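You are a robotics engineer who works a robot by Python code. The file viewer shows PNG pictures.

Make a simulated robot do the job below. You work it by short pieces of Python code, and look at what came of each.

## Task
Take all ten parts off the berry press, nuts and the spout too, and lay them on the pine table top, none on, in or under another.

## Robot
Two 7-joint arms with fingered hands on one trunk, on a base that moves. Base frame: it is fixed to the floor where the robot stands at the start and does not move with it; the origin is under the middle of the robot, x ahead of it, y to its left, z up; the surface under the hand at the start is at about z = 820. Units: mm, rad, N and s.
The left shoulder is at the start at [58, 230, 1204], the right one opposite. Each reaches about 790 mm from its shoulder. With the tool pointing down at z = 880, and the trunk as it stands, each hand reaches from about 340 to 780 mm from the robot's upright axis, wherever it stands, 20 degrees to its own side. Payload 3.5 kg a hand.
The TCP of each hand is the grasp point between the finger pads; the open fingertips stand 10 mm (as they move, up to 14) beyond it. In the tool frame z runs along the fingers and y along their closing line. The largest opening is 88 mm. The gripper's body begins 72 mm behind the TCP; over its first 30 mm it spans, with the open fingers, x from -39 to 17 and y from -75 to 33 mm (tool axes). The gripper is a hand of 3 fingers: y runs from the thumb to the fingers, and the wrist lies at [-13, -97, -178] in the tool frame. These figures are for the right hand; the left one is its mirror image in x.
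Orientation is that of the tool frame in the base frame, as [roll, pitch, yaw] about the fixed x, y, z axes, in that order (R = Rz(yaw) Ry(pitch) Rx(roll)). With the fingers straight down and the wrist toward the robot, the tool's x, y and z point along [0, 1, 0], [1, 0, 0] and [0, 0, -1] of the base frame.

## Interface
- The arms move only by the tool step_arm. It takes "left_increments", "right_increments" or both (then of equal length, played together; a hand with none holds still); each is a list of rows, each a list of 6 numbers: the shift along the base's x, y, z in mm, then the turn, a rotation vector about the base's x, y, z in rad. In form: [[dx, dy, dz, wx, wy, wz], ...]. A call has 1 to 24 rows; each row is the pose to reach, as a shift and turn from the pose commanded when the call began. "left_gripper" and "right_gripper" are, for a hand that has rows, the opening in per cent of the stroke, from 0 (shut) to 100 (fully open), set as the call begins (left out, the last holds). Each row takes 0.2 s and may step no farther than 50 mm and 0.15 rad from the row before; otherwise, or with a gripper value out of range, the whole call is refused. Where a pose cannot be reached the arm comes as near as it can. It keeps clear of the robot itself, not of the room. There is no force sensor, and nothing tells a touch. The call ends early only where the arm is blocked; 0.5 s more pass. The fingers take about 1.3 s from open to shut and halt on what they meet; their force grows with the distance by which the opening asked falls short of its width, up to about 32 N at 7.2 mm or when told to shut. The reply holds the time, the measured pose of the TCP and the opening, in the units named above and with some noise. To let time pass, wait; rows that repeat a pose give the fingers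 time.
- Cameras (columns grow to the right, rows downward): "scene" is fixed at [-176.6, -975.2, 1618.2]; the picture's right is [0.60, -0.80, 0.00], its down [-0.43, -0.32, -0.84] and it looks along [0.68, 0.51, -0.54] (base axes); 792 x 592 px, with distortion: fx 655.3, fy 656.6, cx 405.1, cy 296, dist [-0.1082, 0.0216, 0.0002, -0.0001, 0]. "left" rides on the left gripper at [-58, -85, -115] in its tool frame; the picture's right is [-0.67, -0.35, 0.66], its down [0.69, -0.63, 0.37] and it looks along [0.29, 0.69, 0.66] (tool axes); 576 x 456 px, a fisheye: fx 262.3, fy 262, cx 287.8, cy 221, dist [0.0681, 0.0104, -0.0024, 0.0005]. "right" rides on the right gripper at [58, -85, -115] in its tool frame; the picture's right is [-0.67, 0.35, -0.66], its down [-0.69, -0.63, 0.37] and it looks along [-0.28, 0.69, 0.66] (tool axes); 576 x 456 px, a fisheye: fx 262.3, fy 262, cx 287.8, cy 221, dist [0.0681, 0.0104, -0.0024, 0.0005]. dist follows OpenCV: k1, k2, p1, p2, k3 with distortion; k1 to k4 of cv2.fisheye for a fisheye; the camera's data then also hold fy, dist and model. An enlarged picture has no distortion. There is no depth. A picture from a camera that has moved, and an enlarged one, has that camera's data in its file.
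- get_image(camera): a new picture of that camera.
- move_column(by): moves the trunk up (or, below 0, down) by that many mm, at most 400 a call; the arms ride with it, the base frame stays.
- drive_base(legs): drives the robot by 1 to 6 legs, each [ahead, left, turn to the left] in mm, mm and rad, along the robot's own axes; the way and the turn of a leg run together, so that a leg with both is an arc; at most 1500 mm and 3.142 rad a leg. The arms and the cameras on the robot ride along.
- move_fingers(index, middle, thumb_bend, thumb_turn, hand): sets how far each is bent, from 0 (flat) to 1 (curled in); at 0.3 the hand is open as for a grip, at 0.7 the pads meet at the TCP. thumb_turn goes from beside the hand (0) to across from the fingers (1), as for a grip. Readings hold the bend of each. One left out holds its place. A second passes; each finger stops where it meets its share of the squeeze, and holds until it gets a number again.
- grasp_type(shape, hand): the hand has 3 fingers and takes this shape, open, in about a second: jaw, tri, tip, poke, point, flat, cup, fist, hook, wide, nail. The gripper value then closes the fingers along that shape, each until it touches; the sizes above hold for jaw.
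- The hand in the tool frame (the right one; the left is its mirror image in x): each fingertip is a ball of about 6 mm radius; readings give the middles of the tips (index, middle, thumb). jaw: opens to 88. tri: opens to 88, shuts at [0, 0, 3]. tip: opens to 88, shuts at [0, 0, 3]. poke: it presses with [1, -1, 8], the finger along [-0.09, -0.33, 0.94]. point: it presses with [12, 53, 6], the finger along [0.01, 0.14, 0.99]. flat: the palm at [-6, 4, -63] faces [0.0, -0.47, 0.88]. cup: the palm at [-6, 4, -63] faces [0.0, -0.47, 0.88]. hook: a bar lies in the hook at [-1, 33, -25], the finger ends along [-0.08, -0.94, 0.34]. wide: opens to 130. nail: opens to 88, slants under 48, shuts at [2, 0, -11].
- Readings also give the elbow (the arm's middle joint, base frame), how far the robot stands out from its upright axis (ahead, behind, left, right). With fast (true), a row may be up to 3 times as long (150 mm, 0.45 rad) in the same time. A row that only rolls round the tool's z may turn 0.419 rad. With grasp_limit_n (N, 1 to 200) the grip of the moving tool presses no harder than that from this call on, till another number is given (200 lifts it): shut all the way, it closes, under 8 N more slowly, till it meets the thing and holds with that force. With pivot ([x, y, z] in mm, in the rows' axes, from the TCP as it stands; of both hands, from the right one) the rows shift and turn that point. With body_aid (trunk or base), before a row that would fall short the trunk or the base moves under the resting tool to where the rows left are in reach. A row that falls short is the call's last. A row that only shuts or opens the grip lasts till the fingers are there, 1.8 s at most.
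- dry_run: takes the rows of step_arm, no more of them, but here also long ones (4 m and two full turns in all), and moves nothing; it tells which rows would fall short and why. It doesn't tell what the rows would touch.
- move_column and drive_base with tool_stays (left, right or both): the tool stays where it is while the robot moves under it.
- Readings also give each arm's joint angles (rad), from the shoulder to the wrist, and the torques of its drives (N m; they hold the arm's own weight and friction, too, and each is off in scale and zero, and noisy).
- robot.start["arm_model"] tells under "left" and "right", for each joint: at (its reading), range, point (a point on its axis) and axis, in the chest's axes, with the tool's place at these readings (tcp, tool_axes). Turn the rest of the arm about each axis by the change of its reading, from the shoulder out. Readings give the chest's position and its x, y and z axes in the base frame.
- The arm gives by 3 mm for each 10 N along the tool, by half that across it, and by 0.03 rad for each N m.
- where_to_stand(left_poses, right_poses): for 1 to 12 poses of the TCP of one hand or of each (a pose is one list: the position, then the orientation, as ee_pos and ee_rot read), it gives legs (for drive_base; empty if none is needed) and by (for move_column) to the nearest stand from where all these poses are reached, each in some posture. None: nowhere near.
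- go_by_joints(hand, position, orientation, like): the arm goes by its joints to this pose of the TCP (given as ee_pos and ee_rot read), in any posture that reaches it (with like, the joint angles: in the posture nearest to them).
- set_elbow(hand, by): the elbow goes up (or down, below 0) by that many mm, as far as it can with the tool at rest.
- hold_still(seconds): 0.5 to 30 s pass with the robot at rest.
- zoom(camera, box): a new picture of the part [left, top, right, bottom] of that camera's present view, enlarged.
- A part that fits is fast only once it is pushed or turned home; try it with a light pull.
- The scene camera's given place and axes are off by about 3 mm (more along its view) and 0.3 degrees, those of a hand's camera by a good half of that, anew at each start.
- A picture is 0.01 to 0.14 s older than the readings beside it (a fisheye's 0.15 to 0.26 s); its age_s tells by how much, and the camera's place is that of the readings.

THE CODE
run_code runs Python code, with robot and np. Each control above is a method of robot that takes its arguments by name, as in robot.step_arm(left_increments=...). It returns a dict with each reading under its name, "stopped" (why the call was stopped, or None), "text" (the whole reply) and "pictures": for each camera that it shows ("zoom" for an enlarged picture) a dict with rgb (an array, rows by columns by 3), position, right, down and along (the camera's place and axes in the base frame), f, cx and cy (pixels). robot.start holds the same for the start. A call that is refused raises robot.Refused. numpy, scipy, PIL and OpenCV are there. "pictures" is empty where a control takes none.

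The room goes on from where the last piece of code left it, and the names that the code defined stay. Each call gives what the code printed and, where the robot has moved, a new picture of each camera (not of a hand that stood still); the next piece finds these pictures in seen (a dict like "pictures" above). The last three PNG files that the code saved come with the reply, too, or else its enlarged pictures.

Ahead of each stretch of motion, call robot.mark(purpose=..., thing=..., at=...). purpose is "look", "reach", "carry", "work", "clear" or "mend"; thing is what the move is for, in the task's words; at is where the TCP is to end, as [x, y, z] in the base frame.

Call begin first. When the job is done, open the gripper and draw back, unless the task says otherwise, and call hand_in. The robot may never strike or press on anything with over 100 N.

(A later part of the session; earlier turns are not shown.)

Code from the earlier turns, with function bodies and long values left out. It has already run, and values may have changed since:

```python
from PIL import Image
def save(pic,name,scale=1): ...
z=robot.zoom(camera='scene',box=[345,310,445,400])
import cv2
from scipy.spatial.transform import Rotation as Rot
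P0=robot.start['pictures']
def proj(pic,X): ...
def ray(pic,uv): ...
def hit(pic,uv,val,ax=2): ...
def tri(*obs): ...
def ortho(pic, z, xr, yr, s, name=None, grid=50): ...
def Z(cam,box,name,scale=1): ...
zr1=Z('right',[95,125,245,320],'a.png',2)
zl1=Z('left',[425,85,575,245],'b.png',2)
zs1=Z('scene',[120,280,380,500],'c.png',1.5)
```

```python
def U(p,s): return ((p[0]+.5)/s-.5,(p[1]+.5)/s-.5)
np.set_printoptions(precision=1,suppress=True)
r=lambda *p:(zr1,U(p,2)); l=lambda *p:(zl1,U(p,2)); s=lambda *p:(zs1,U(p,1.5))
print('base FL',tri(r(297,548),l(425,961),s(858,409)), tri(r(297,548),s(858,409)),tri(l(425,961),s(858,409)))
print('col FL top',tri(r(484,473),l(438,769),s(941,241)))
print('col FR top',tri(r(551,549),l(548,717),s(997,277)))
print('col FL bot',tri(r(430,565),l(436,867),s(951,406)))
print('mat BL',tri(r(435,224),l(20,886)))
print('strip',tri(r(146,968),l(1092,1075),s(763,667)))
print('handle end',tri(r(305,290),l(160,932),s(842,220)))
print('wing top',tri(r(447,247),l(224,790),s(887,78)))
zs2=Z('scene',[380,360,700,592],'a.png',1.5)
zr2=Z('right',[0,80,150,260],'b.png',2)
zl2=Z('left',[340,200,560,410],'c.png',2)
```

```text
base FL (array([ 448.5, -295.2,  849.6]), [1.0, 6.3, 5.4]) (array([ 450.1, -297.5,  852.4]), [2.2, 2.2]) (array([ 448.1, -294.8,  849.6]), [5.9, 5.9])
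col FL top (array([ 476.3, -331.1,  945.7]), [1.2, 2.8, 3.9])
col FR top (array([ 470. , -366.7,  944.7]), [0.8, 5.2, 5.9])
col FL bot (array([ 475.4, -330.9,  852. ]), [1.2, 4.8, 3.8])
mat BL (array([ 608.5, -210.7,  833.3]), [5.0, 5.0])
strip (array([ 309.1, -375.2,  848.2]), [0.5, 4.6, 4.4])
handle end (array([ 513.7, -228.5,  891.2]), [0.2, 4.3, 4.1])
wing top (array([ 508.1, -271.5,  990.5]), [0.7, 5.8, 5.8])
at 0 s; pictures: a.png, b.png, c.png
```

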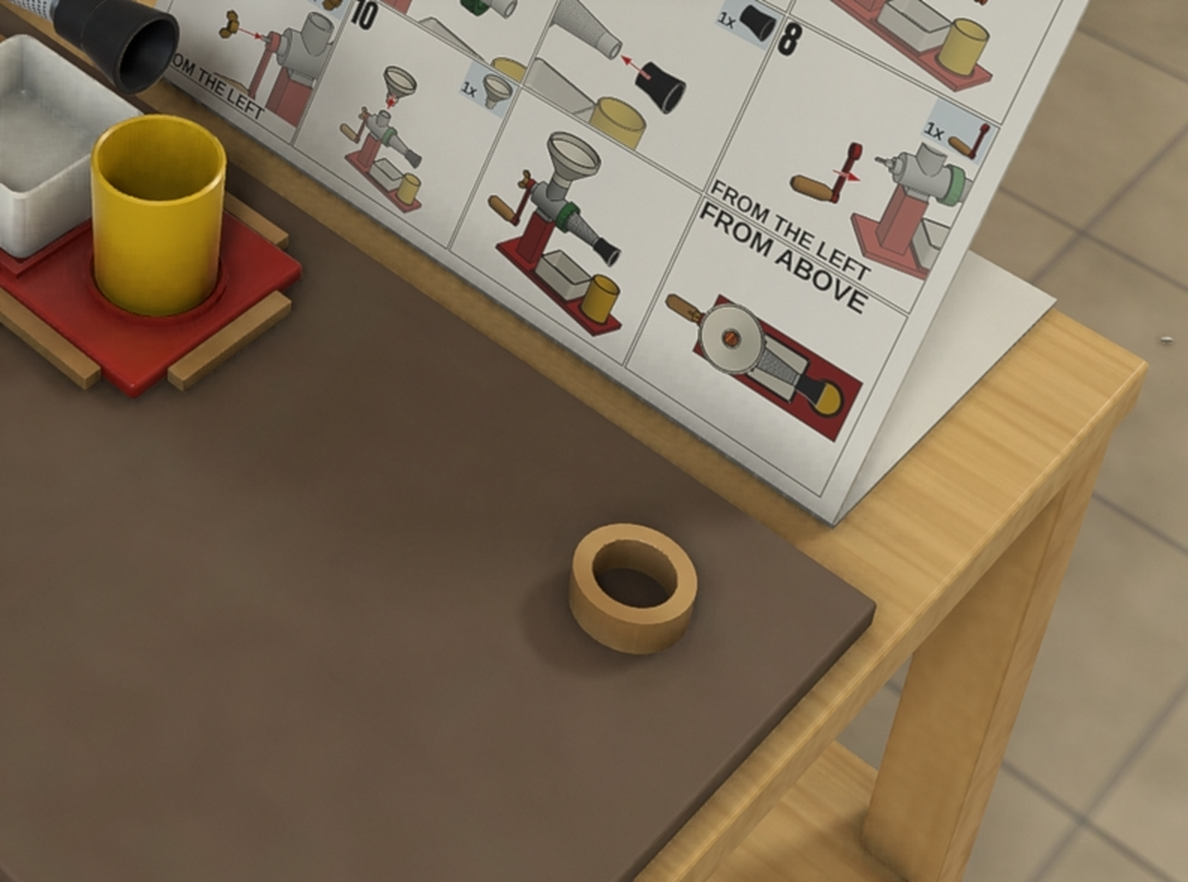

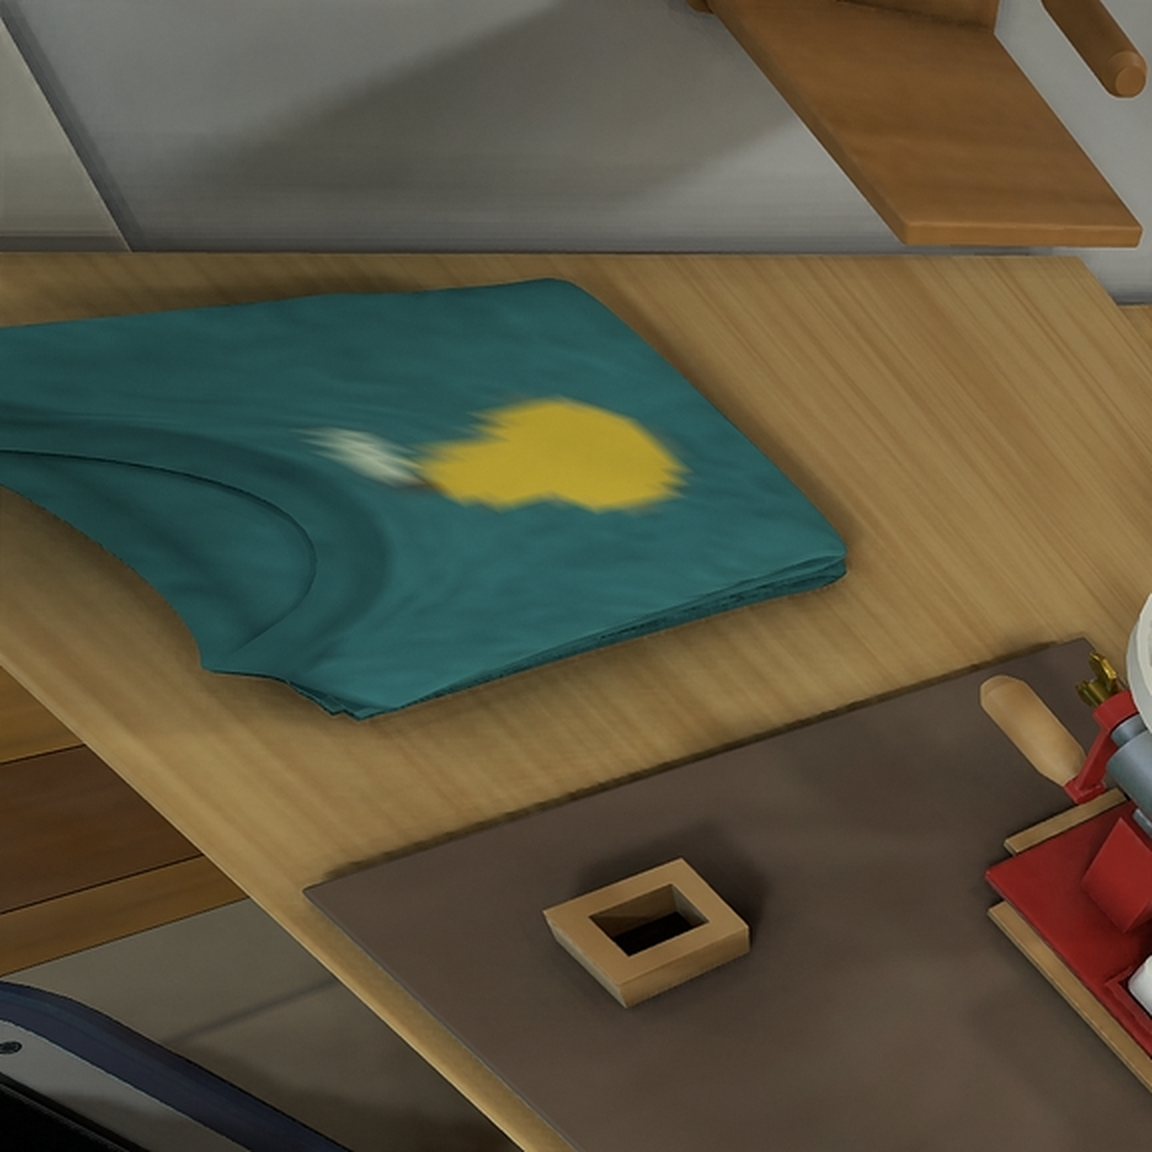

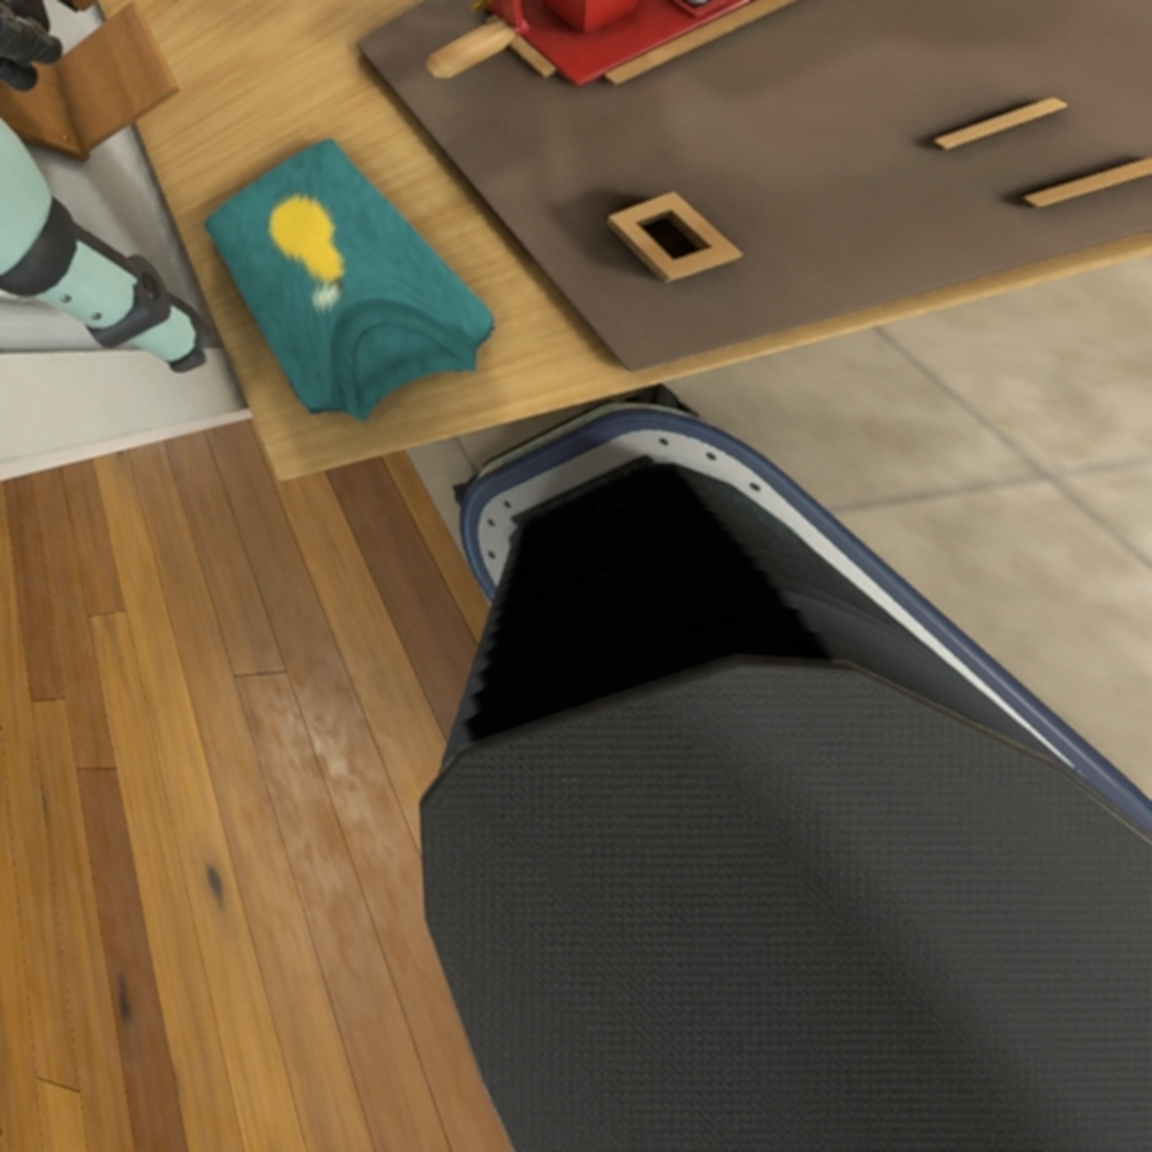

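```python
from scipy.optimize import least_squares
def corr(pic,p):
    q=dict(pic); R=Rot.from_rotvec(p[3:6]).as_matrix()
    q['position']=np.asarray(pic['position'])+p[:3]
    for k in('right','down','along'): q[k]=R@np.asarray(pic[k])
    return q
pics={'r1':(zr1,2,'r'),'r2':(zr2,2,'r'),'l1':(zl1,2,'l'),'l2':(zl2,2,'l'),'s1':(zs1,1.5,'s'),'s2':(zs2,1.5,'s')}
obs={
'baseFL':dict(r1=(297,548),l1=(425,961),s1=(858,409),r2=(986,875),l2=(579,82)),
'baseFR':dict(r1=(741,1033),s2=(133,388)),
'colFLt':dict(r1=(484,473),l1=(438,769),s1=(941,241)),
'colFRt':dict(r1=(551,549),l1=(548,717),s1=(997,277)),
'colFLb':dict(r1=(430,565),l1=(436,867),s1=(951,406)),
'matFL':dict(s1=(378,493),r2=(304,890),l2=(630,369)),
'matBL':dict(r1=(435,224),l1=(20,886),r2=(1085,638),l2=(358,44)),
'blkFL':dict(s1=(511,447),r2=(543,912),l2=(668,280)),
'blkBL':dict(s1=(599,401),r2=(682,858),l2=(609,217)),
'blkBR':dict(s1=(647,443),r2=(749,930),l2=(674,192)),
'blkFR':dict(s1=(557,491),r2=(614,984),l2=(741,256)),
'tabFL':dict(s1=(93,246),l2=(280,479)),
'strip1L':dict(r1=(146,968),l1=(1092,1075),s1=(763,667),l2=(944,149)),
'strip1R':dict(r1=(250,1071),s1=(833,731),l2=(1067,104)),
'strip2L':dict(r1=(12,1056),s1=(681,716),l2=(1034,206)),
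'trayrimFL':dict(r1=(464,701),l1=(637,834),s1=(983,487)),
'trayrimFR':dict(r1=(628,881),l1=(960,676),s1=(1135,603)),
'fenceL':dict(r1=(300,604),l1=(491,957),s1=(861,442)),
'shelf1':dict(r2=(903,227),l2=(178,88)),
'shelf2':dict(r2=(1141,229),l2=(134,4)),
}
names=list(obs)
X0=np.array([tri(*[(pics[k][0],U(p,pics[k][1])) for k,p in obs[n].items()])[0] for n in names])
sig={'r':np.r_[2,2,2,.004,.004,.004],'l':np.r_[2,2,2,.004,.004,.004],'s':np.r_[3,3,3,.005,.005,.005]}
def res(x):
    C={'r':x[0:6],'l':x[6:12],'s':x[12:18]}; X=x[18:].reshape(-1,3); out=[]
    cp={k:corr(v[0],C[v[2]]) for k,v in pics.items()}
    for n,P in zip(names,X):
        for k,p in obs[n].items():
            o,d=ray(cp[k],U(p,pics[k][1])); e=(P-o)-d*((P-o)@d); out+=list(e/0.5)
    for c in C: out+=list(C[c]/sig[c])
    return np.array(out)
sol=least_squares(res,np.r_[np.zeros(18),X0.ravel()],loss='soft_l1',x_scale=np.r_[np.tile([1,1,1,.001,.001,.001],3),np.ones(X0.size)])
CC={'r':sol.x[0:6],'l':sol.x[6:12],'s':sol.x[12:18]}
np.set_printoptions(precision=4,suppress=True); print(CC); np.set_printoptions(precision=1,suppress=True)
for n in names:
    print(n,tri(*[(corr(pics[k][0],CC[pics[k][2]]),U(p,pics[k][1])) for k,p in obs[n].items()]))
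zr3=Z('right',[122,155,182,225],'a.png',2)
zl3=Z('left',[450,165,510,235],'b.png',2)
zr4=Z('right',[160,200,230,295],'c.png',2)
```

```text
{'r': array([ 3.5907, -0.2098, -0.2508, -0.0009,  0.012 ,  0.006 ]), 'l': array([-0.5532, -0.6416,  0.7685,  0.0024, -0.0039, -0.0005]), 's': array([-6.6111,  2.3377, -1.1258, -0.0058,  0.0017,  0.0015])}
baseFL (array([ 447.2, -294.6,  840.7]), [0.5, 1.1, 0.5, 1.1, 1.3])
baseFR (array([ 402.8, -559.3,  838.7]), [0.0, 0.0])
colFLt (array([ 475.1, -330.3,  939. ]), [1.2, 2.6, 1.4])
colFRt (array([ 468.8, -366.2,  938.2]), [1.1, 0.5, 0.8])
colFLb (array([ 474.4, -330.2,  843.5]), [0.3, 0.9, 1.1])
matFL (array([ 283.7, -152.7,  830.3]), [0.4, 0.7, 0.6])
matBL (array([ 608.6, -209.6,  828. ]), [0.9, 0.5, 0.4, 1.1])
blkFL (array([ 315.6, -212.6,  866. ]), [0.6, 0.4, 0.9])
blkBL (array([ 360.1, -220.9,  867.1]), [0.1, 0.6, 0.5])
blkBR (array([ 352.7, -260.6,  867.8]), [0.4, 0.7, 0.4])
blkFR (array([ 308.5, -251.2,  866.9]), [0.6, 0.3, 0.5])
tabFL (array([325.1, 141.8, 811.1]), [0.2, 0.2])
strip1L (array([ 306.6, -375.1,  839.1]), [0.3, 0.3, 0.3, 0.7])
strip1R (array([ 298.1, -423.9,  841.3]), [0.1, 0.2, 0.2])
strip2L (array([ 268.2, -368.1,  839.1]), [0.3, 0.3, 0.2])
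trayrimFL (array([ 438.7, -380.2,  845.9]), [0.1, 0.3, 0.2])
trayrimFR (array([ 421.1, -479.4,  847.9]), [1.0, 0.7, 0.7])
fenceL (array([ 432.8, -310.7,  838.9]), [1.1, 0.7, 0.5])
shelf1 (array([627.3, -44.2, 972.5]), [0.3, 0.3])
shelf2 (array([768.2, -63.8, 968.4]), [0.3, 0.3])
at 0 s; pictures: a.png, b.png, c.png
```

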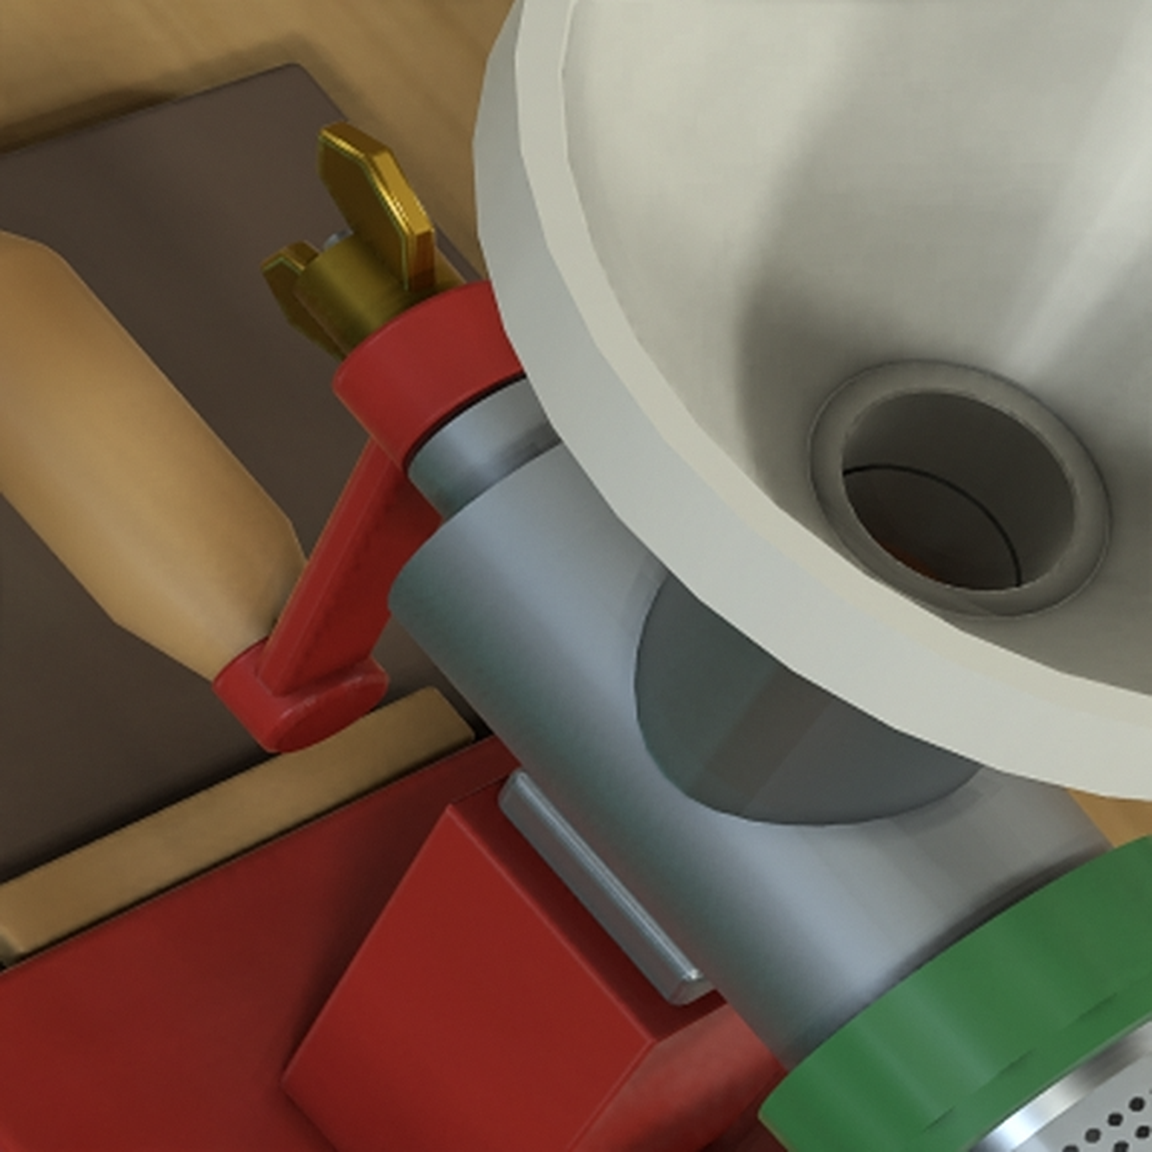

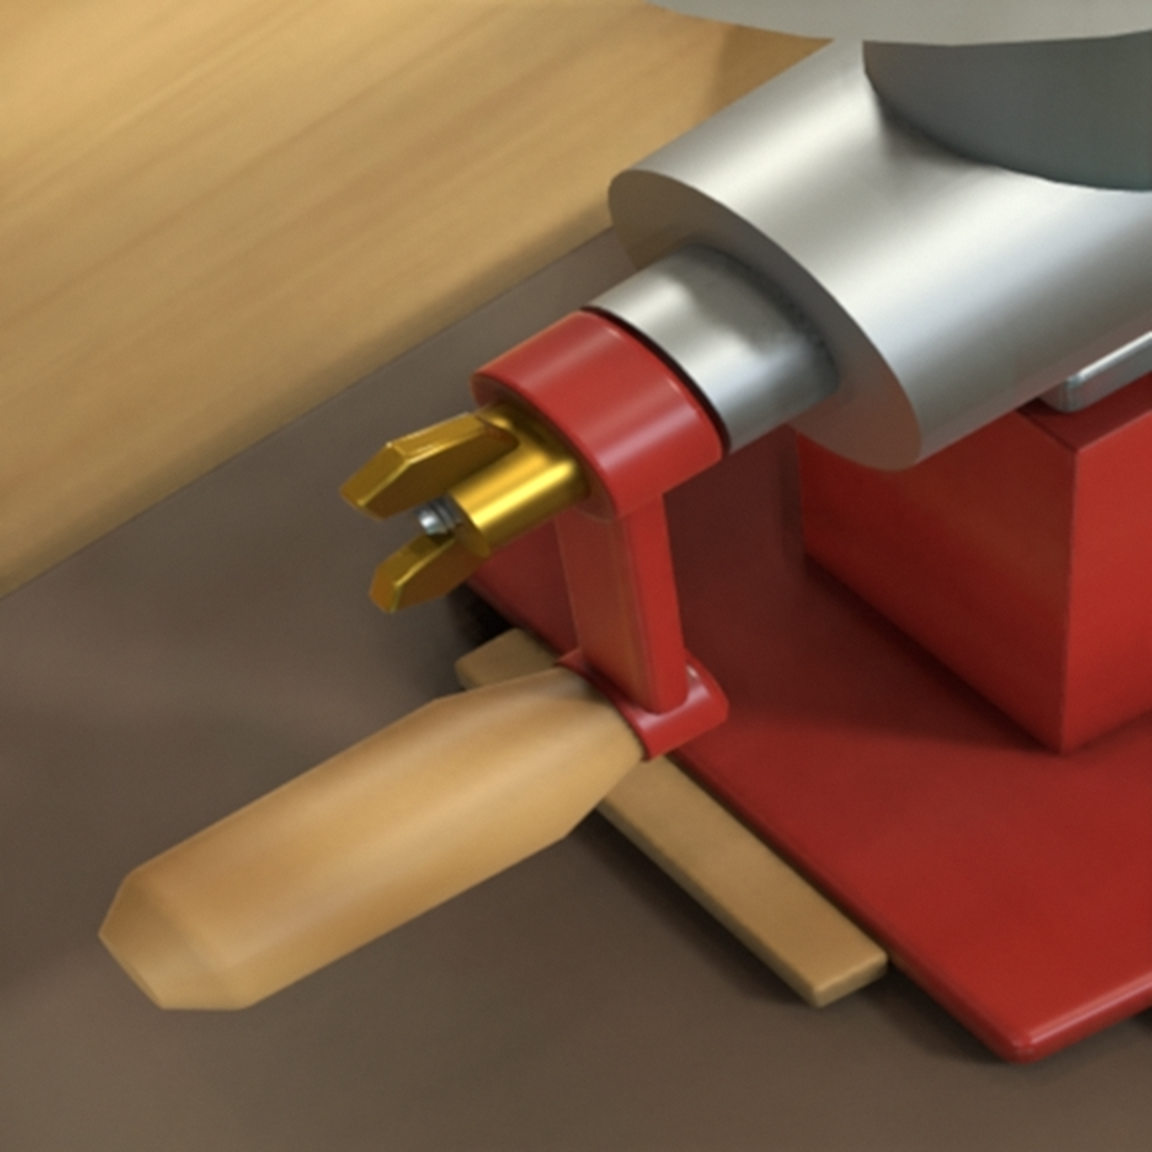

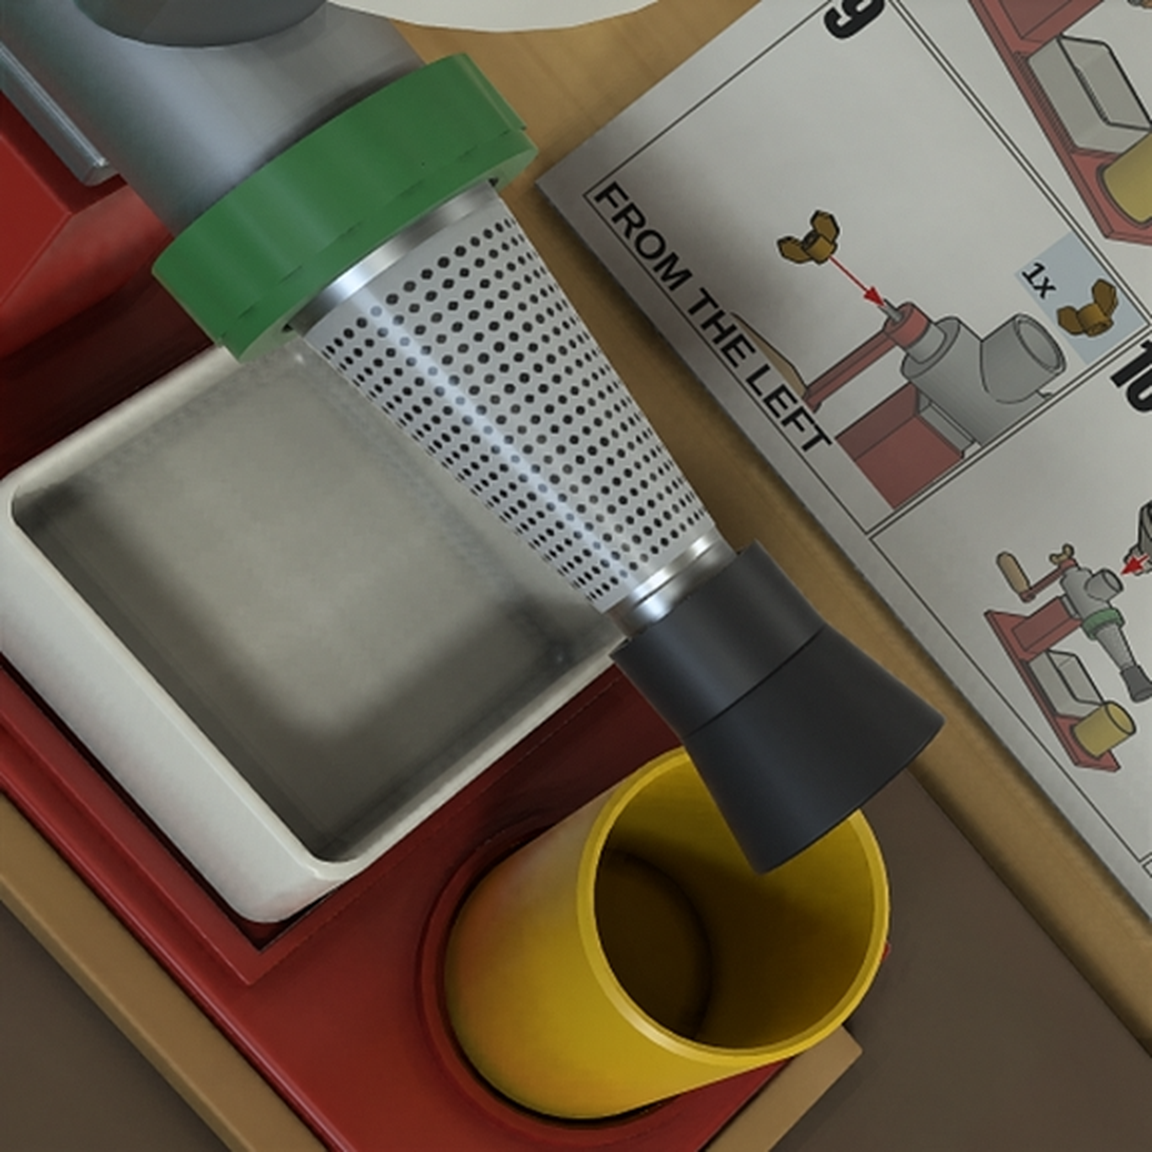

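```python
np.set_printoptions(precision=4,suppress=True)
for z in (zr1,zr2,zr3,zr4,zl1,zl2,zl3): print({k:v for k,v in z.items() if k!='rgb'})
def res2(x):
    out=list(res(x)); X=dict(zip(names,x[18:].reshape(-1,3)))
    for grp in (['matFL','matBL'],['baseFL','baseFR','colFLb'],['blkFL','blkBL','blkBR','blkFR'],['strip1L','strip1R','strip2L'],['trayrimFL','trayrimFR'],['shelf1','shelf2'],['colFLt','colFRt']):
        m=np.mean([X[g][2] for g in grp]); out+=[(X[g][2]-m)/0.4 for g in grp]
    out+=list((X['colFLt'][:2]-X['colFLb'][:2])/0.5)
    out.append((X['tabFL'][2]-820)/3)
    return np.array(out)
sol=least_squares(res2,sol.x,loss='soft_l1',x_scale=np.r_[np.tile([1,1,1,.001,.001,.001],3),np.ones(X0.size)])
CC={'r':sol.x[0:6],'l':sol.x[6:12],'s':sol.x[12:18]}
print(CC); np.set_printoptions(precision=1,suppress=True)
for n in names:
    print(n,tri(*[(corr(pics[k][0],CC[pics[k][2]]),U(p,pics[k][1])) for k,p in obs[n].items()]))
```

```text
{'position': array([ 226.3, -409.5, 1427.9]), 'right': array([ 0.3469, -0.6699,  0.6564]), 'down': array([-0.6311, -0.6846, -0.365 ]), 'along': array([ 0.6938, -0.2876, -0.6602]), 'f': 634.5, 'cx': 624.8, 'cy': 283.0, 'age_s': 0.194}
{'position': array([ 226.3, -409.5, 1427.9]), 'right': array([ 0.3469, -0.6699,  0.6564]), 'down': array([-0.6311, -0.6846, -0.365 ]), 'along': array([ 0.6938, -0.2876, -0.6602]), 'f': 458.8, 'cx': 837.5, 'cy': 442.6, 'age_s': 0.194}
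{'position': array([ 226.3, -409.5, 1427.9]), 'right': array([ 0.3469, -0.6699,  0.6564]), 'down': array([-0.6311, -0.6846, -0.365 ]), 'along': array([ 0.6938, -0.2876, -0.6602]), 'f': 1893.1, 'cx': 1368.7, 'cy': 543.7, 'age_s': 0.194}
{'position': array([ 226.3, -409.5, 1427.9]), 'right': array([ 0.3469, -0.6699,  0.6564]), 'down': array([-0.6311, -0.6846, -0.365 ]), 'along': array([ 0.6938, -0.2876, -0.6602]), 'f': 1461.7, 'cx': 840.1, 'cy': 125.0, 'age_s': 0.194}
{'position': array([ 313.1, -136.5, 1428.4]), 'right': array([-0.3496, -0.6699, -0.655 ]), 'down': array([-0.6302,  0.6855, -0.3647]), 'along': array([ 0.6933,  0.2854, -0.6617]), 'f': 465.9, 'cx': -263.6, 'cy': 455.3, 'age_s': 0.168}
{'position': array([ 313.1, -136.5, 1428.4]), 'right': array([-0.3496, -0.6699, -0.655 ]), 'down': array([-0.6302,  0.6855, -0.3647]), 'along': array([ 0.6933,  0.2854, -0.6617]), 'f': 255.2, 'cx': 28.5, 'cy': 28.5, 'age_s': 0.168}
{'position': array([ 313.1, -136.5, 1428.4]), 'right': array([-0.3496, -0.6699, -0.655 ]), 'down': array([-0.6302,  0.6855, -0.3647]), 'along': array([ 0.6933,  0.2854, -0.6617]), 'f': 1542.3, 'cx': -1062.4, 'cy': 443.6, 'age_s': 0.168}
{'r': array([ 2.7157,  0.2567,  0.4614, -0.0011,  0.0102,  0.0067]), 'l': array([-0.8283, -2.2596,  1.3164,  0.0022, -0.0037, -0.0008]), 's': array([-2.459 ,  7.7285, -1.4715, -0.0061,  0.0024,  0.0015])}
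baseFL (array([ 445.7, -295.1,  846.2]), [0.6, 1.1, 0.4, 1.1, 1.3])
baseFR (array([ 401.6, -557.6,  844.3]), [0.1, 0.1])
colFLt (array([ 473.3, -330.4,  943.7]), [1.2, 2.6, 1.4])
colFRt (array([ 467. , -366. ,  942.9]), [1.1, 0.5, 0.8])
colFLb (array([ 472.6, -330.3,  848.9]), [0.3, 0.8, 1.2])
matFL (array([ 283.5, -154.3,  835.8]), [0.4, 0.7, 0.7])
matBL (array([ 605.3, -210.7,  834.5]), [1.0, 0.5, 0.4, 1.1])
blkFL (array([ 315. , -213.7,  871.2]), [0.7, 0.4, 0.9])
blkBL (array([ 359.2, -221.9,  872.3]), [0.1, 0.5, 0.4])
blkBR (array([ 351.9, -261.3,  873. ]), [0.4, 0.7, 0.4])
blkFR (array([ 308. , -252. ,  872.2]), [0.6, 0.3, 0.4])
tabFL (array([324.6, 137.8, 816.6]), [0.3, 0.3])
strip1L (array([ 306.2, -374.9,  844.6]), [0.4, 0.3, 0.3, 0.8])
strip1R (array([ 297.7, -423.3,  846.8]), [0.1, 0.2, 0.2])
strip2L (array([ 268.1, -368. ,  844.7]), [0.4, 0.3, 0.2])
trayrimFL (array([ 437.2, -380. ,  851.3]), [0.0, 0.2, 0.2])
trayrimFR (array([ 419.7, -478.3,  853.3]), [0.9, 0.7, 0.6])
fenceL (array([ 431.3, -310.9,  844.3]), [1.0, 0.7, 0.4])
shelf1 (array([623.2, -47.1, 978.2]), [0.4, 0.4])
shelf2 (array([762.3, -66.5, 974.6]), [0.5, 0.5])
at 0 s; pictures: none, as the robot has not moved
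```

```python
def warp(src,dst):
    h,w=dst['rgb'].shape[:2]
    uu,vv=np.meshgrid(np.arange(w),np.arange(h))
    d=((uu-dst['cx'])/dst['f'])[...,None]*dst['right']+((vv-dst['cy'])/dst['f'])[...,None]*dst['down']+dst['along']
    uv=proj(src,(np.asarray(src['position'])+1000*d).reshape(-1,3)).reshape(h,w,2).astype(np.float32)
    return cv2.remap(np.ascontiguousarray(src['rgb']).astype(np.uint8),uv[...,0],uv[...,1],cv2.INTER_CUBIC)
for nm,src,dst in (('r1',P0['right'],zr1),('r2',P0['right'],zr2),('r4',P0['right'],zr4),('l1',P0['left'],zl1),('l2',P0['left'],zl2),('s1',P0['scene'],zs1),('s2',P0['scene'],zs2)):
    a=cv2.cvtColor(warp(src,dst),cv2.COLOR_RGB2GRAY).astype(np.float32); b=cv2.cvtColor(np.ascontiguousarray(dst['rgb']).astype(np.uint8),cv2.COLOR_RGB2GRAY).astype(np.float32)
    w=cv2.createHanningWindow(a.shape[::-1],cv2.CV_32F)
    M=np.eye(2,3,dtype=np.float32)
    cc,M=cv2.findTransformECC(cv2.GaussianBlur(a,(0,0),2),cv2.GaussianBlur(b,(0,0),2),M,cv2.MOTION_TRANSLATION)
    print(nm,round(cc,3),M[:,2],'px; mrad',M[:,2]/dst['f']*1000)
zr5=Z('right',[200,0,380,150],'a.png',2)
zl5=Z('left',[200,0,400,190],'b.png',2)
zs5=Z('scene',[380,0,792,300],'c.png',1.5)
```

```text
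r1 0.994 [1.2 1.1] px; mrad [1.8 1.7]
r2 0.749 [0.4 0.6] px; mrad [0.9 1.3]
r4 0.978 [3.1 2.5] px; mrad [2.1 1.7]
l1 0.907 [0.3 0.7] px; mrad [0.7 1.5]
l2 0.409 [-0.6 -0.3] px; mrad [-2.2 -1. ]
s1 0.996 [0.7 0.8] px; mrad [0.4 0.5]
s2 0.941 [0.6 0.6] px; mrad [0.4 0.4]
at 0 s; pictures: a.png, b.png, c.png
```

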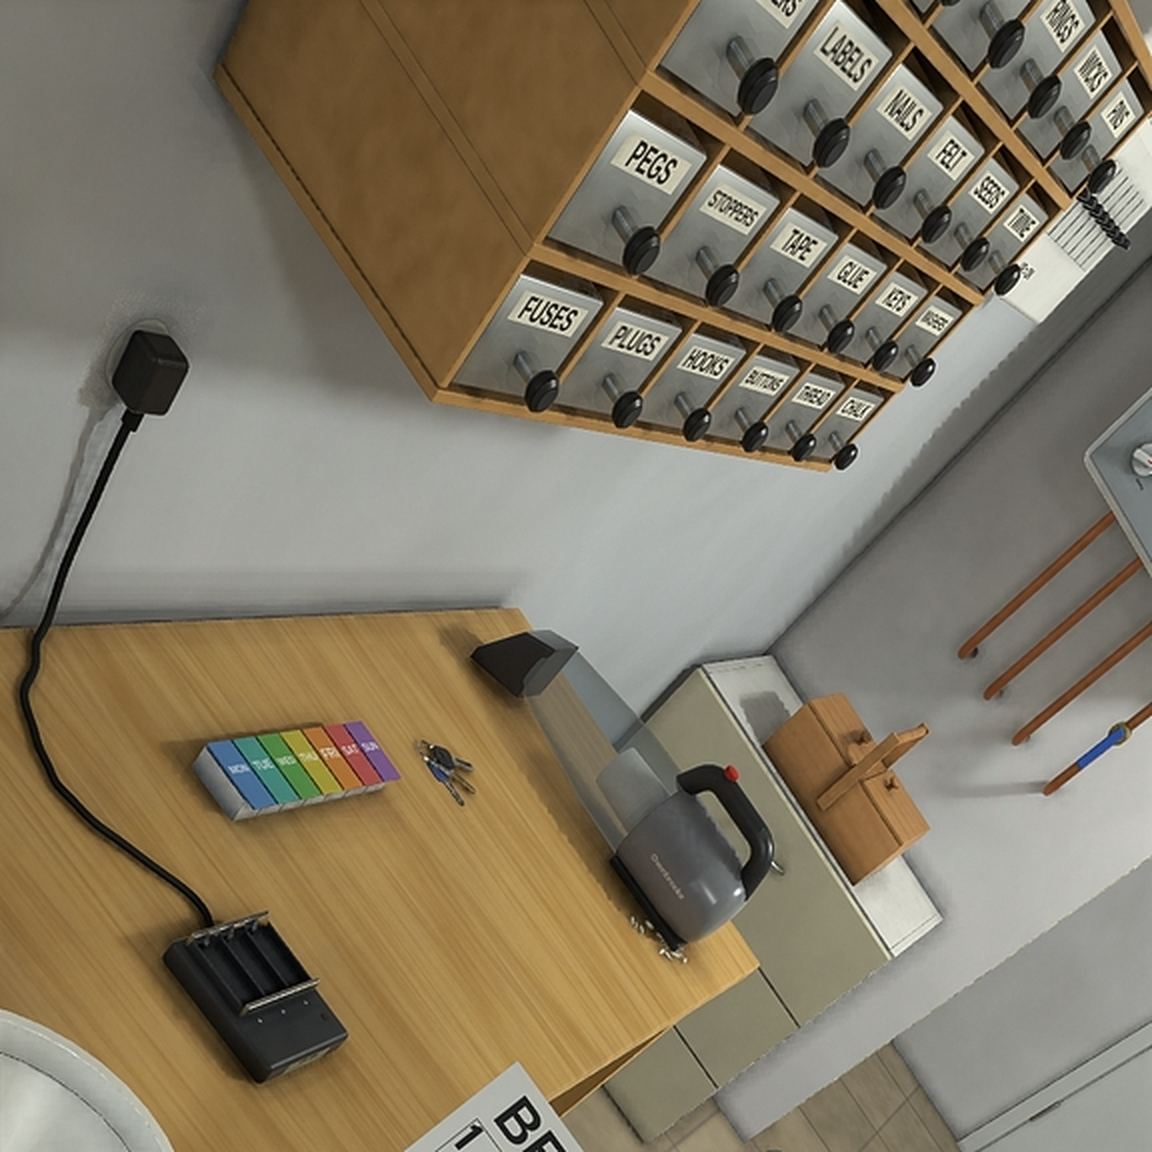

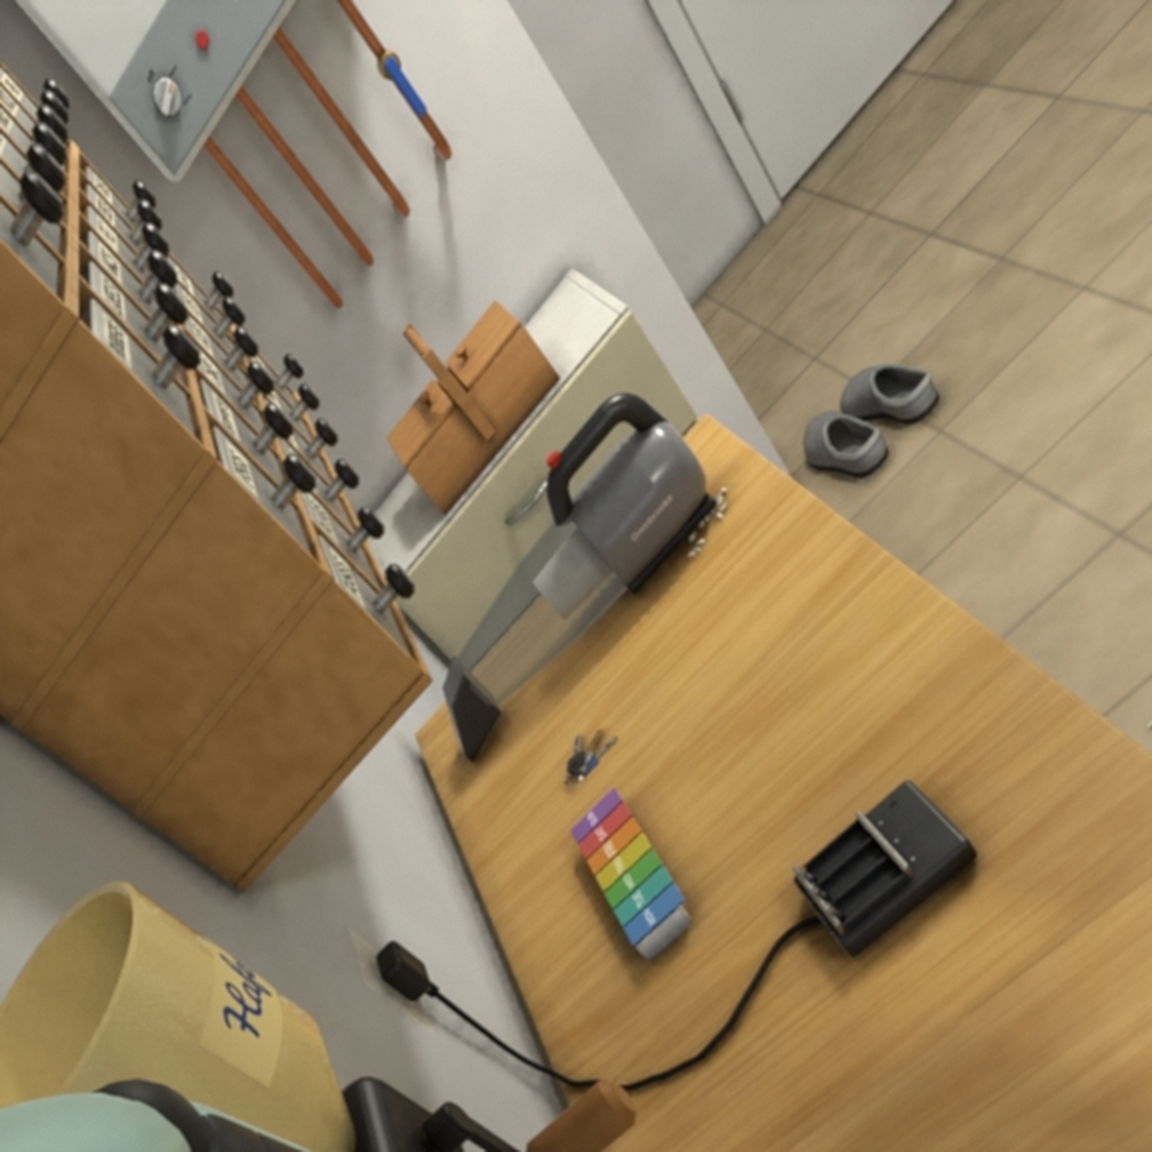

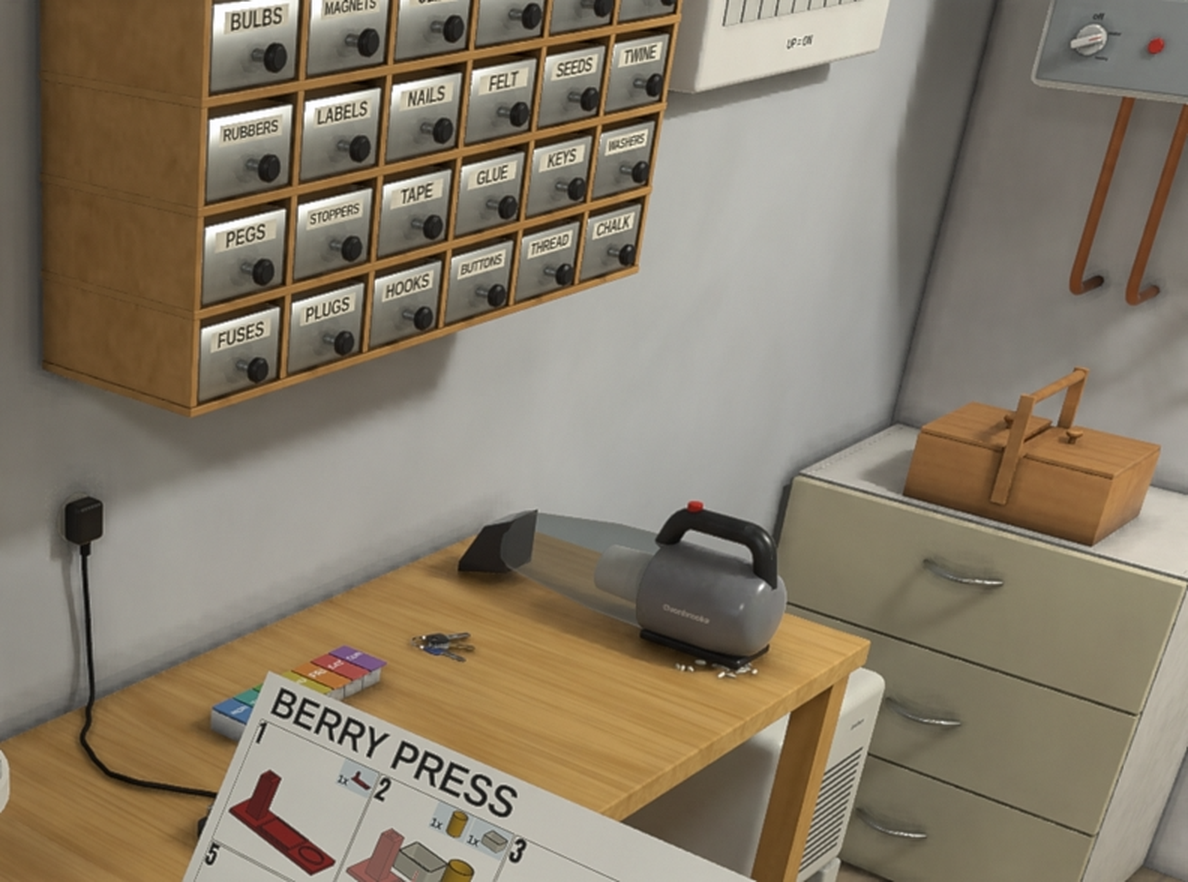

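```python
def U(p,s): return ((p[0]+.5)/s,(p[1]+.5)/s)
pics.update({'r5':(zr5,2,'r'),'l5':(zl5,2,'l'),'s5':(zs5,1.5,'s'),'r3':(zr3,2,'r'),'l3':(zl3,2,'l')})
obs.update({
'cabFB':dict(r5=(432,401),l5=(431,680),s5=(191,417)),
'cabWB':dict(r5=(215,76),l5=(240,892),s5=(43,368)),
'cabFar':dict(r5=(828,472),s5=(638,271)),
'tab2R':dict(r5=(760,966),l5=(707,415),s5=(870,642)),
'tab2L':dict(r5=(516,608),l5=(415,735)),
'redbtn':dict(r5=(732,773),l5=(554,459),s5=(695,507)),
'knobF':dict(r5=(542,391),l5=(400,580),s5=(258,370)),
'knobP':dict(r5=(643,250),l5=(299,472),s5=(263,271)),
'boilerred':dict(l5=(202,40),s5=(1156,46)),
'chestL':dict(r5=(700,666),s5=(799,474)),
'chestR':dict(r5=(892,955),l5=(628,309)),
'sheetTL':dict(r5=(517,1062),s5=(269,671),l1=(52,166)),
})
obs['colFLt']=dict(r3=(451,806),l3=(1075,450),s1=(941,241))
obs['colFLb']=dict(r3=(283,1084),l3=(1062,752))
obs['colFRt']=dict(r3=(651,1043),s1=(997,277))
names=list(obs)
X0=np.array([tri(*[(pics[k][0],U(p,pics[k][1])) for k,p in obs[n].items()])[0] for n in names])
def res(x):
    C={'r':x[0:6],'l':x[6:12],'s':x[12:18]}; X=x[18:].reshape(-1,3); out=[]
    cp={k:corr(v[0],C[v[2]]) for k,v in pics.items()}
    for n,P in zip(names,X):
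        for k,p in obs[n].items():
            out+=list((proj(cp[k],P)[0]-U(p,pics[k][1]))/cp[k]['f']/0.0008)
    for c in C: out+=list(C[c]/sig[c])
    return np.array(out)
def res2(x):
    out=list(res(x)); X=dict(zip(names,x[18:].reshape(-1,3)))
    for grp in (['matFL','matBL'],['baseFL','baseFR'],['blkFL','blkBL','blkBR','blkFR'],['shelf1','shelf2'],['cabFB','cabWB','cabFar'],['tab2R','tab2L','tabFL'],['chestL','chestR']):
        m=np.mean([X[g][2] for g in grp]); out+=[(X[g][2]-m)/0.7 for g in grp]
    out+=list((X['colFLt'][:2]-X['colFLb'][:2])/0.5)
    out.append((X['tabFL'][2]-820)/3)
    return np.array(out)
sol=least_squares(res2,np.r_[np.zeros(18),X0.ravel()],loss='soft_l1',x_scale=np.r_[np.tile([1,1,1,.001,.001,.001],3),np.ones(X0.size)],max_nfev=40)
CC={'r':sol.x[0:6],'l':sol.x[6:12],'s':sol.x[12:18]}
np.set_printoptions(precision=4,suppress=True);print(CC); np.set_printoptions(precision=1,suppress=True)
for n in names:
    print(n,tri(*[(corr(pics[k][0],CC[pics[k][2]]),U(p,pics[k][1])) for k,p in obs[n].items()]))
```

```text
{'r': array([-0.9328,  0.3843,  0.7762, -0.0037, -0.0022,  0.0066]), 'l': array([ 2.5548, -0.9273,  2.4533, -0.0022, -0.0057, -0.0025]), 's': array([-0.3932,  1.1927, -3.6884, -0.0045, -0.0028,  0.0067])}
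baseFL (array([ 449.5, -296.7,  847.1]), [0.8, 1.0, 0.1, 0.9, 1.1])
baseFR (array([ 405.8, -560.1,  845.3]), [0.1, 0.1])
colFLt (array([ 476.7, -330.6,  943.1]), [0.4, 0.6, 0.4])
colFRt (array([ 471.1, -367. ,  942.3]), [1.0, 1.0])
colFLb (array([ 476.5, -331.2,  850.3]), [0.1, 0.1])
matFL (array([ 287. , -155.5,  834.8]), [0.7, 0.6, 0.8])
matBL (array([ 608.4, -212.4,  838.4]), [1.8, 1.0, 1.3, 2.3])
blkFL (array([ 318.5, -214.9,  870.6]), [0.6, 0.5, 0.7])
blkBL (array([ 362.7, -223.2,  872.1]), [0.3, 0.5, 0.2])
blkBR (array([ 355.5, -262.7,  872.8]), [0.4, 0.7, 0.4])
blkFR (array([ 311.5, -253.4,  871.6]), [0.6, 0.4, 0.2])
tabFL (array([327.6, 137.1, 816. ]), [1.6, 1.6])
strip1L (array([ 309.9, -376.8,  844.4]), [0.2, 0.4, 0.5, 0.9])
strip1R (array([ 301.4, -425.4,  846.6]), [0.2, 0.2, 0.1])
strip2L (array([ 271.7, -369.9,  844.1]), [0.1, 0.1, 0.1])
trayrimFL (array([ 441.2, -381.8,  852.2]), [0.2, 0.3, 0.4])
trayrimFR (array([ 423.7, -480.5,  854.3]), [1.0, 0.8, 0.7])
fenceL (array([ 435.3, -312.6,  845. ]), [0.8, 0.7, 0.4])
shelf1 (array([624. , -49.2, 983.1]), [0.1, 0.1])
shelf2 (array([761.3, -69.2, 981.3]), [2.0, 2.0])
cabFB (array([1065.5, -164.6, 1123.2]), [0.3, 0.9, 0.8])
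cabWB (array([1096.1,   18.3, 1123.5]), [0.5, 1.3, 1.1])
cabFar (array([1740.3, -284.8, 1129.2]), [0.5, 0.5])
tab2R (array([1772.1, -602.5,  774.7]), [0.7, 0.9, 0.4])
tab2L (array([1836.6, -131.4,  780.2]), [0.8, 0.8])
redbtn (array([1654. , -420.5,  924.4]), [1.2, 0.4, 1.0])
knobF (array([1119.9, -194.4, 1155.8]), [0.4, 0.6, 0.5])
knobP (array([1118.9, -194. , 1237.9]), [0.1, 0.2, 0.0])
boilerred (array([2621.5, -584.9, 1281.4]), [1.3, 1.3])
chestL (array([2651.6, -268.4,  636.5]), [0.3, 0.3])
chestR (array([2496.8, -817.6,  658.9]), [1.4, 1.4])
sheetTL (array([ 750.2, -439.6, 1089.8]), [0.0, 0.1, 0.1])
at 0 s; pictures: none, as the robot has not moved
```

```python
def res2(x):
    out=list(res(x)); X=dict(zip(names,x[18:].reshape(-1,3)))
    for grp in (['matFL','matBL'],['baseFL','baseFR'],['blkFL','blkBL','blkBR','blkFR'],['shelf1','shelf2'],['cabFB','cabWB','cabFar'],['tab2R','tab2L']):
        m=np.mean([X[g][2] for g in grp]); out+=[(X[g][2]-m)/0.7 for g in grp]
    out+=list((X['colFLt'][:2]-X['colFLb'][:2])/0.5)
    return np.array(out)
sol=least_squares(res2,sol.x,loss='soft_l1',x_scale=np.r_[np.tile([1,1,1,.001,.001,.001],3),np.ones(X0.size)],max_nfev=60)
CC={'r':sol.x[0:6],'l':sol.x[6:12],'s':sol.x[12:18]}
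np.set_printoptions(precision=4,suppress=True);print(CC); np.set_printoptions(precision=1,suppress=True)
PT={}
for n in names:
    PT[n],e=tri(*[(corr(pics[k][0],CC[pics[k][2]]),U(p,pics[k][1])) for k,p in obs[n].items()]); print(n,PT[n],e)
for a,b in(('baseFL','baseFR'),('blkFL','blkFR'),('trayrimFL','trayrimFR')):
    d=PT[b]-PT[a]; print(a,np.degrees(np.arctan2(-d[0],-d[1])),np.linalg.norm(d))
d=PT['matBL']-PT['matFL']; print(np.degrees(np.arctan2(d[1],d[0])),np.linalg.norm(d))
```

```text
{'r': array([-0.829 , -0.097 , -0.2111, -0.0014,  0.0036,  0.0065]), 'l': array([ 2.4079, -0.2861,  1.3671, -0.0008, -0.0003, -0.0013]), 's': array([-2.1326,  0.8926, -2.8513, -0.0029,  0.0027,  0.0041])}
baseFL [ 446.8 -295.5  843.5] [0.8, 1.1, 0.2, 0.9, 1.0]
baseFR [ 402.7 -559.6  841.5] [0.2, 0.2]
colFLt [ 474.7 -329.7  939.5] [0.4, 0.5, 0.3]
colFRt [ 468.9 -366.3  938.8] [1.0, 1.0]
colFLb [ 474.  -330.1  846.3] [0.1, 0.1]
matFL [ 283.8 -154.2  833.1] [0.5, 0.5, 0.7]
matBL [ 606.2 -210.9  833.6] [1.9, 1.1, 1.4, 2.4]
blkFL [ 315.6 -213.7  868.4] [0.7, 0.5, 0.8]
blkBL [ 359.9 -222.   869.6] [0.1, 0.5, 0.4]
blkBR [ 352.6 -261.6  870.2] [0.4, 0.8, 0.5]
blkFR [ 308.5 -252.3  869.3] [0.6, 0.3, 0.3]
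tabFL [324.4 138.2 815.3] [1.0, 1.0]
strip1L [ 306.8 -375.9  841.8] [0.3, 0.5, 0.3, 0.8]
strip1R [ 298.2 -424.5  843.9] [0.1, 0.0, 0.2]
strip2L [ 268.5 -368.9  841.8] [0.2, 0.2, 0.1]
trayrimFL [ 438.5 -380.9  848.5] [0.2, 0.3, 0.4]
trayrimFR [ 420.9 -479.9  850.6] [0.9, 0.7, 0.5]
fenceL [ 432.5 -311.5  841.5] [0.9, 0.7, 0.4]
shelf1 [622.8 -47.3 978.8] [0.4, 0.4]
shelf2 [761.1 -67.1 975.8] [2.2, 2.2]
cabFB [1070.  -162.8 1115.6] [0.2, 0.7, 0.6]
cabWB [1102.5   22.1 1115.5] [0.3, 1.0, 0.8]
cabFar [1754.1 -283.5 1116.4] [0.5, 0.5]
tab2R [1782.6 -603.6  758.4] [0.3, 0.6, 0.4]
tab2L [1848.1 -128.   764.2] [0.8, 0.8]
redbtn [1664.1 -420.2  910.6] [1.1, 0.6, 1.0]
knobF [1125.1 -192.8 1148. ] [0.5, 0.5, 0.5]
knobP [1124.7 -192.6 1230.7] [0.2, 0.2, 0.1]
boilerred [2651.9 -587.5 1264.2] [0.5, 0.5]
chestL [2684.4 -265.2  609.3] [0.5, 0.5]
chestR [2519.9 -821.6  634.7] [0.8, 0.8]
sheetTL [ 750.5 -439.5 1084.3] [0.1, 0.1, 0.1]
baseFL 9.48874602109223 267.7154965283875
blkFL 10.382410198047703 39.20792956261805
trayrimFL 10.067130058675959 100.54941003261246
-9.975738176362139 327.36251725034595
at 0 s; pictures: none, as the robot has not moved
```

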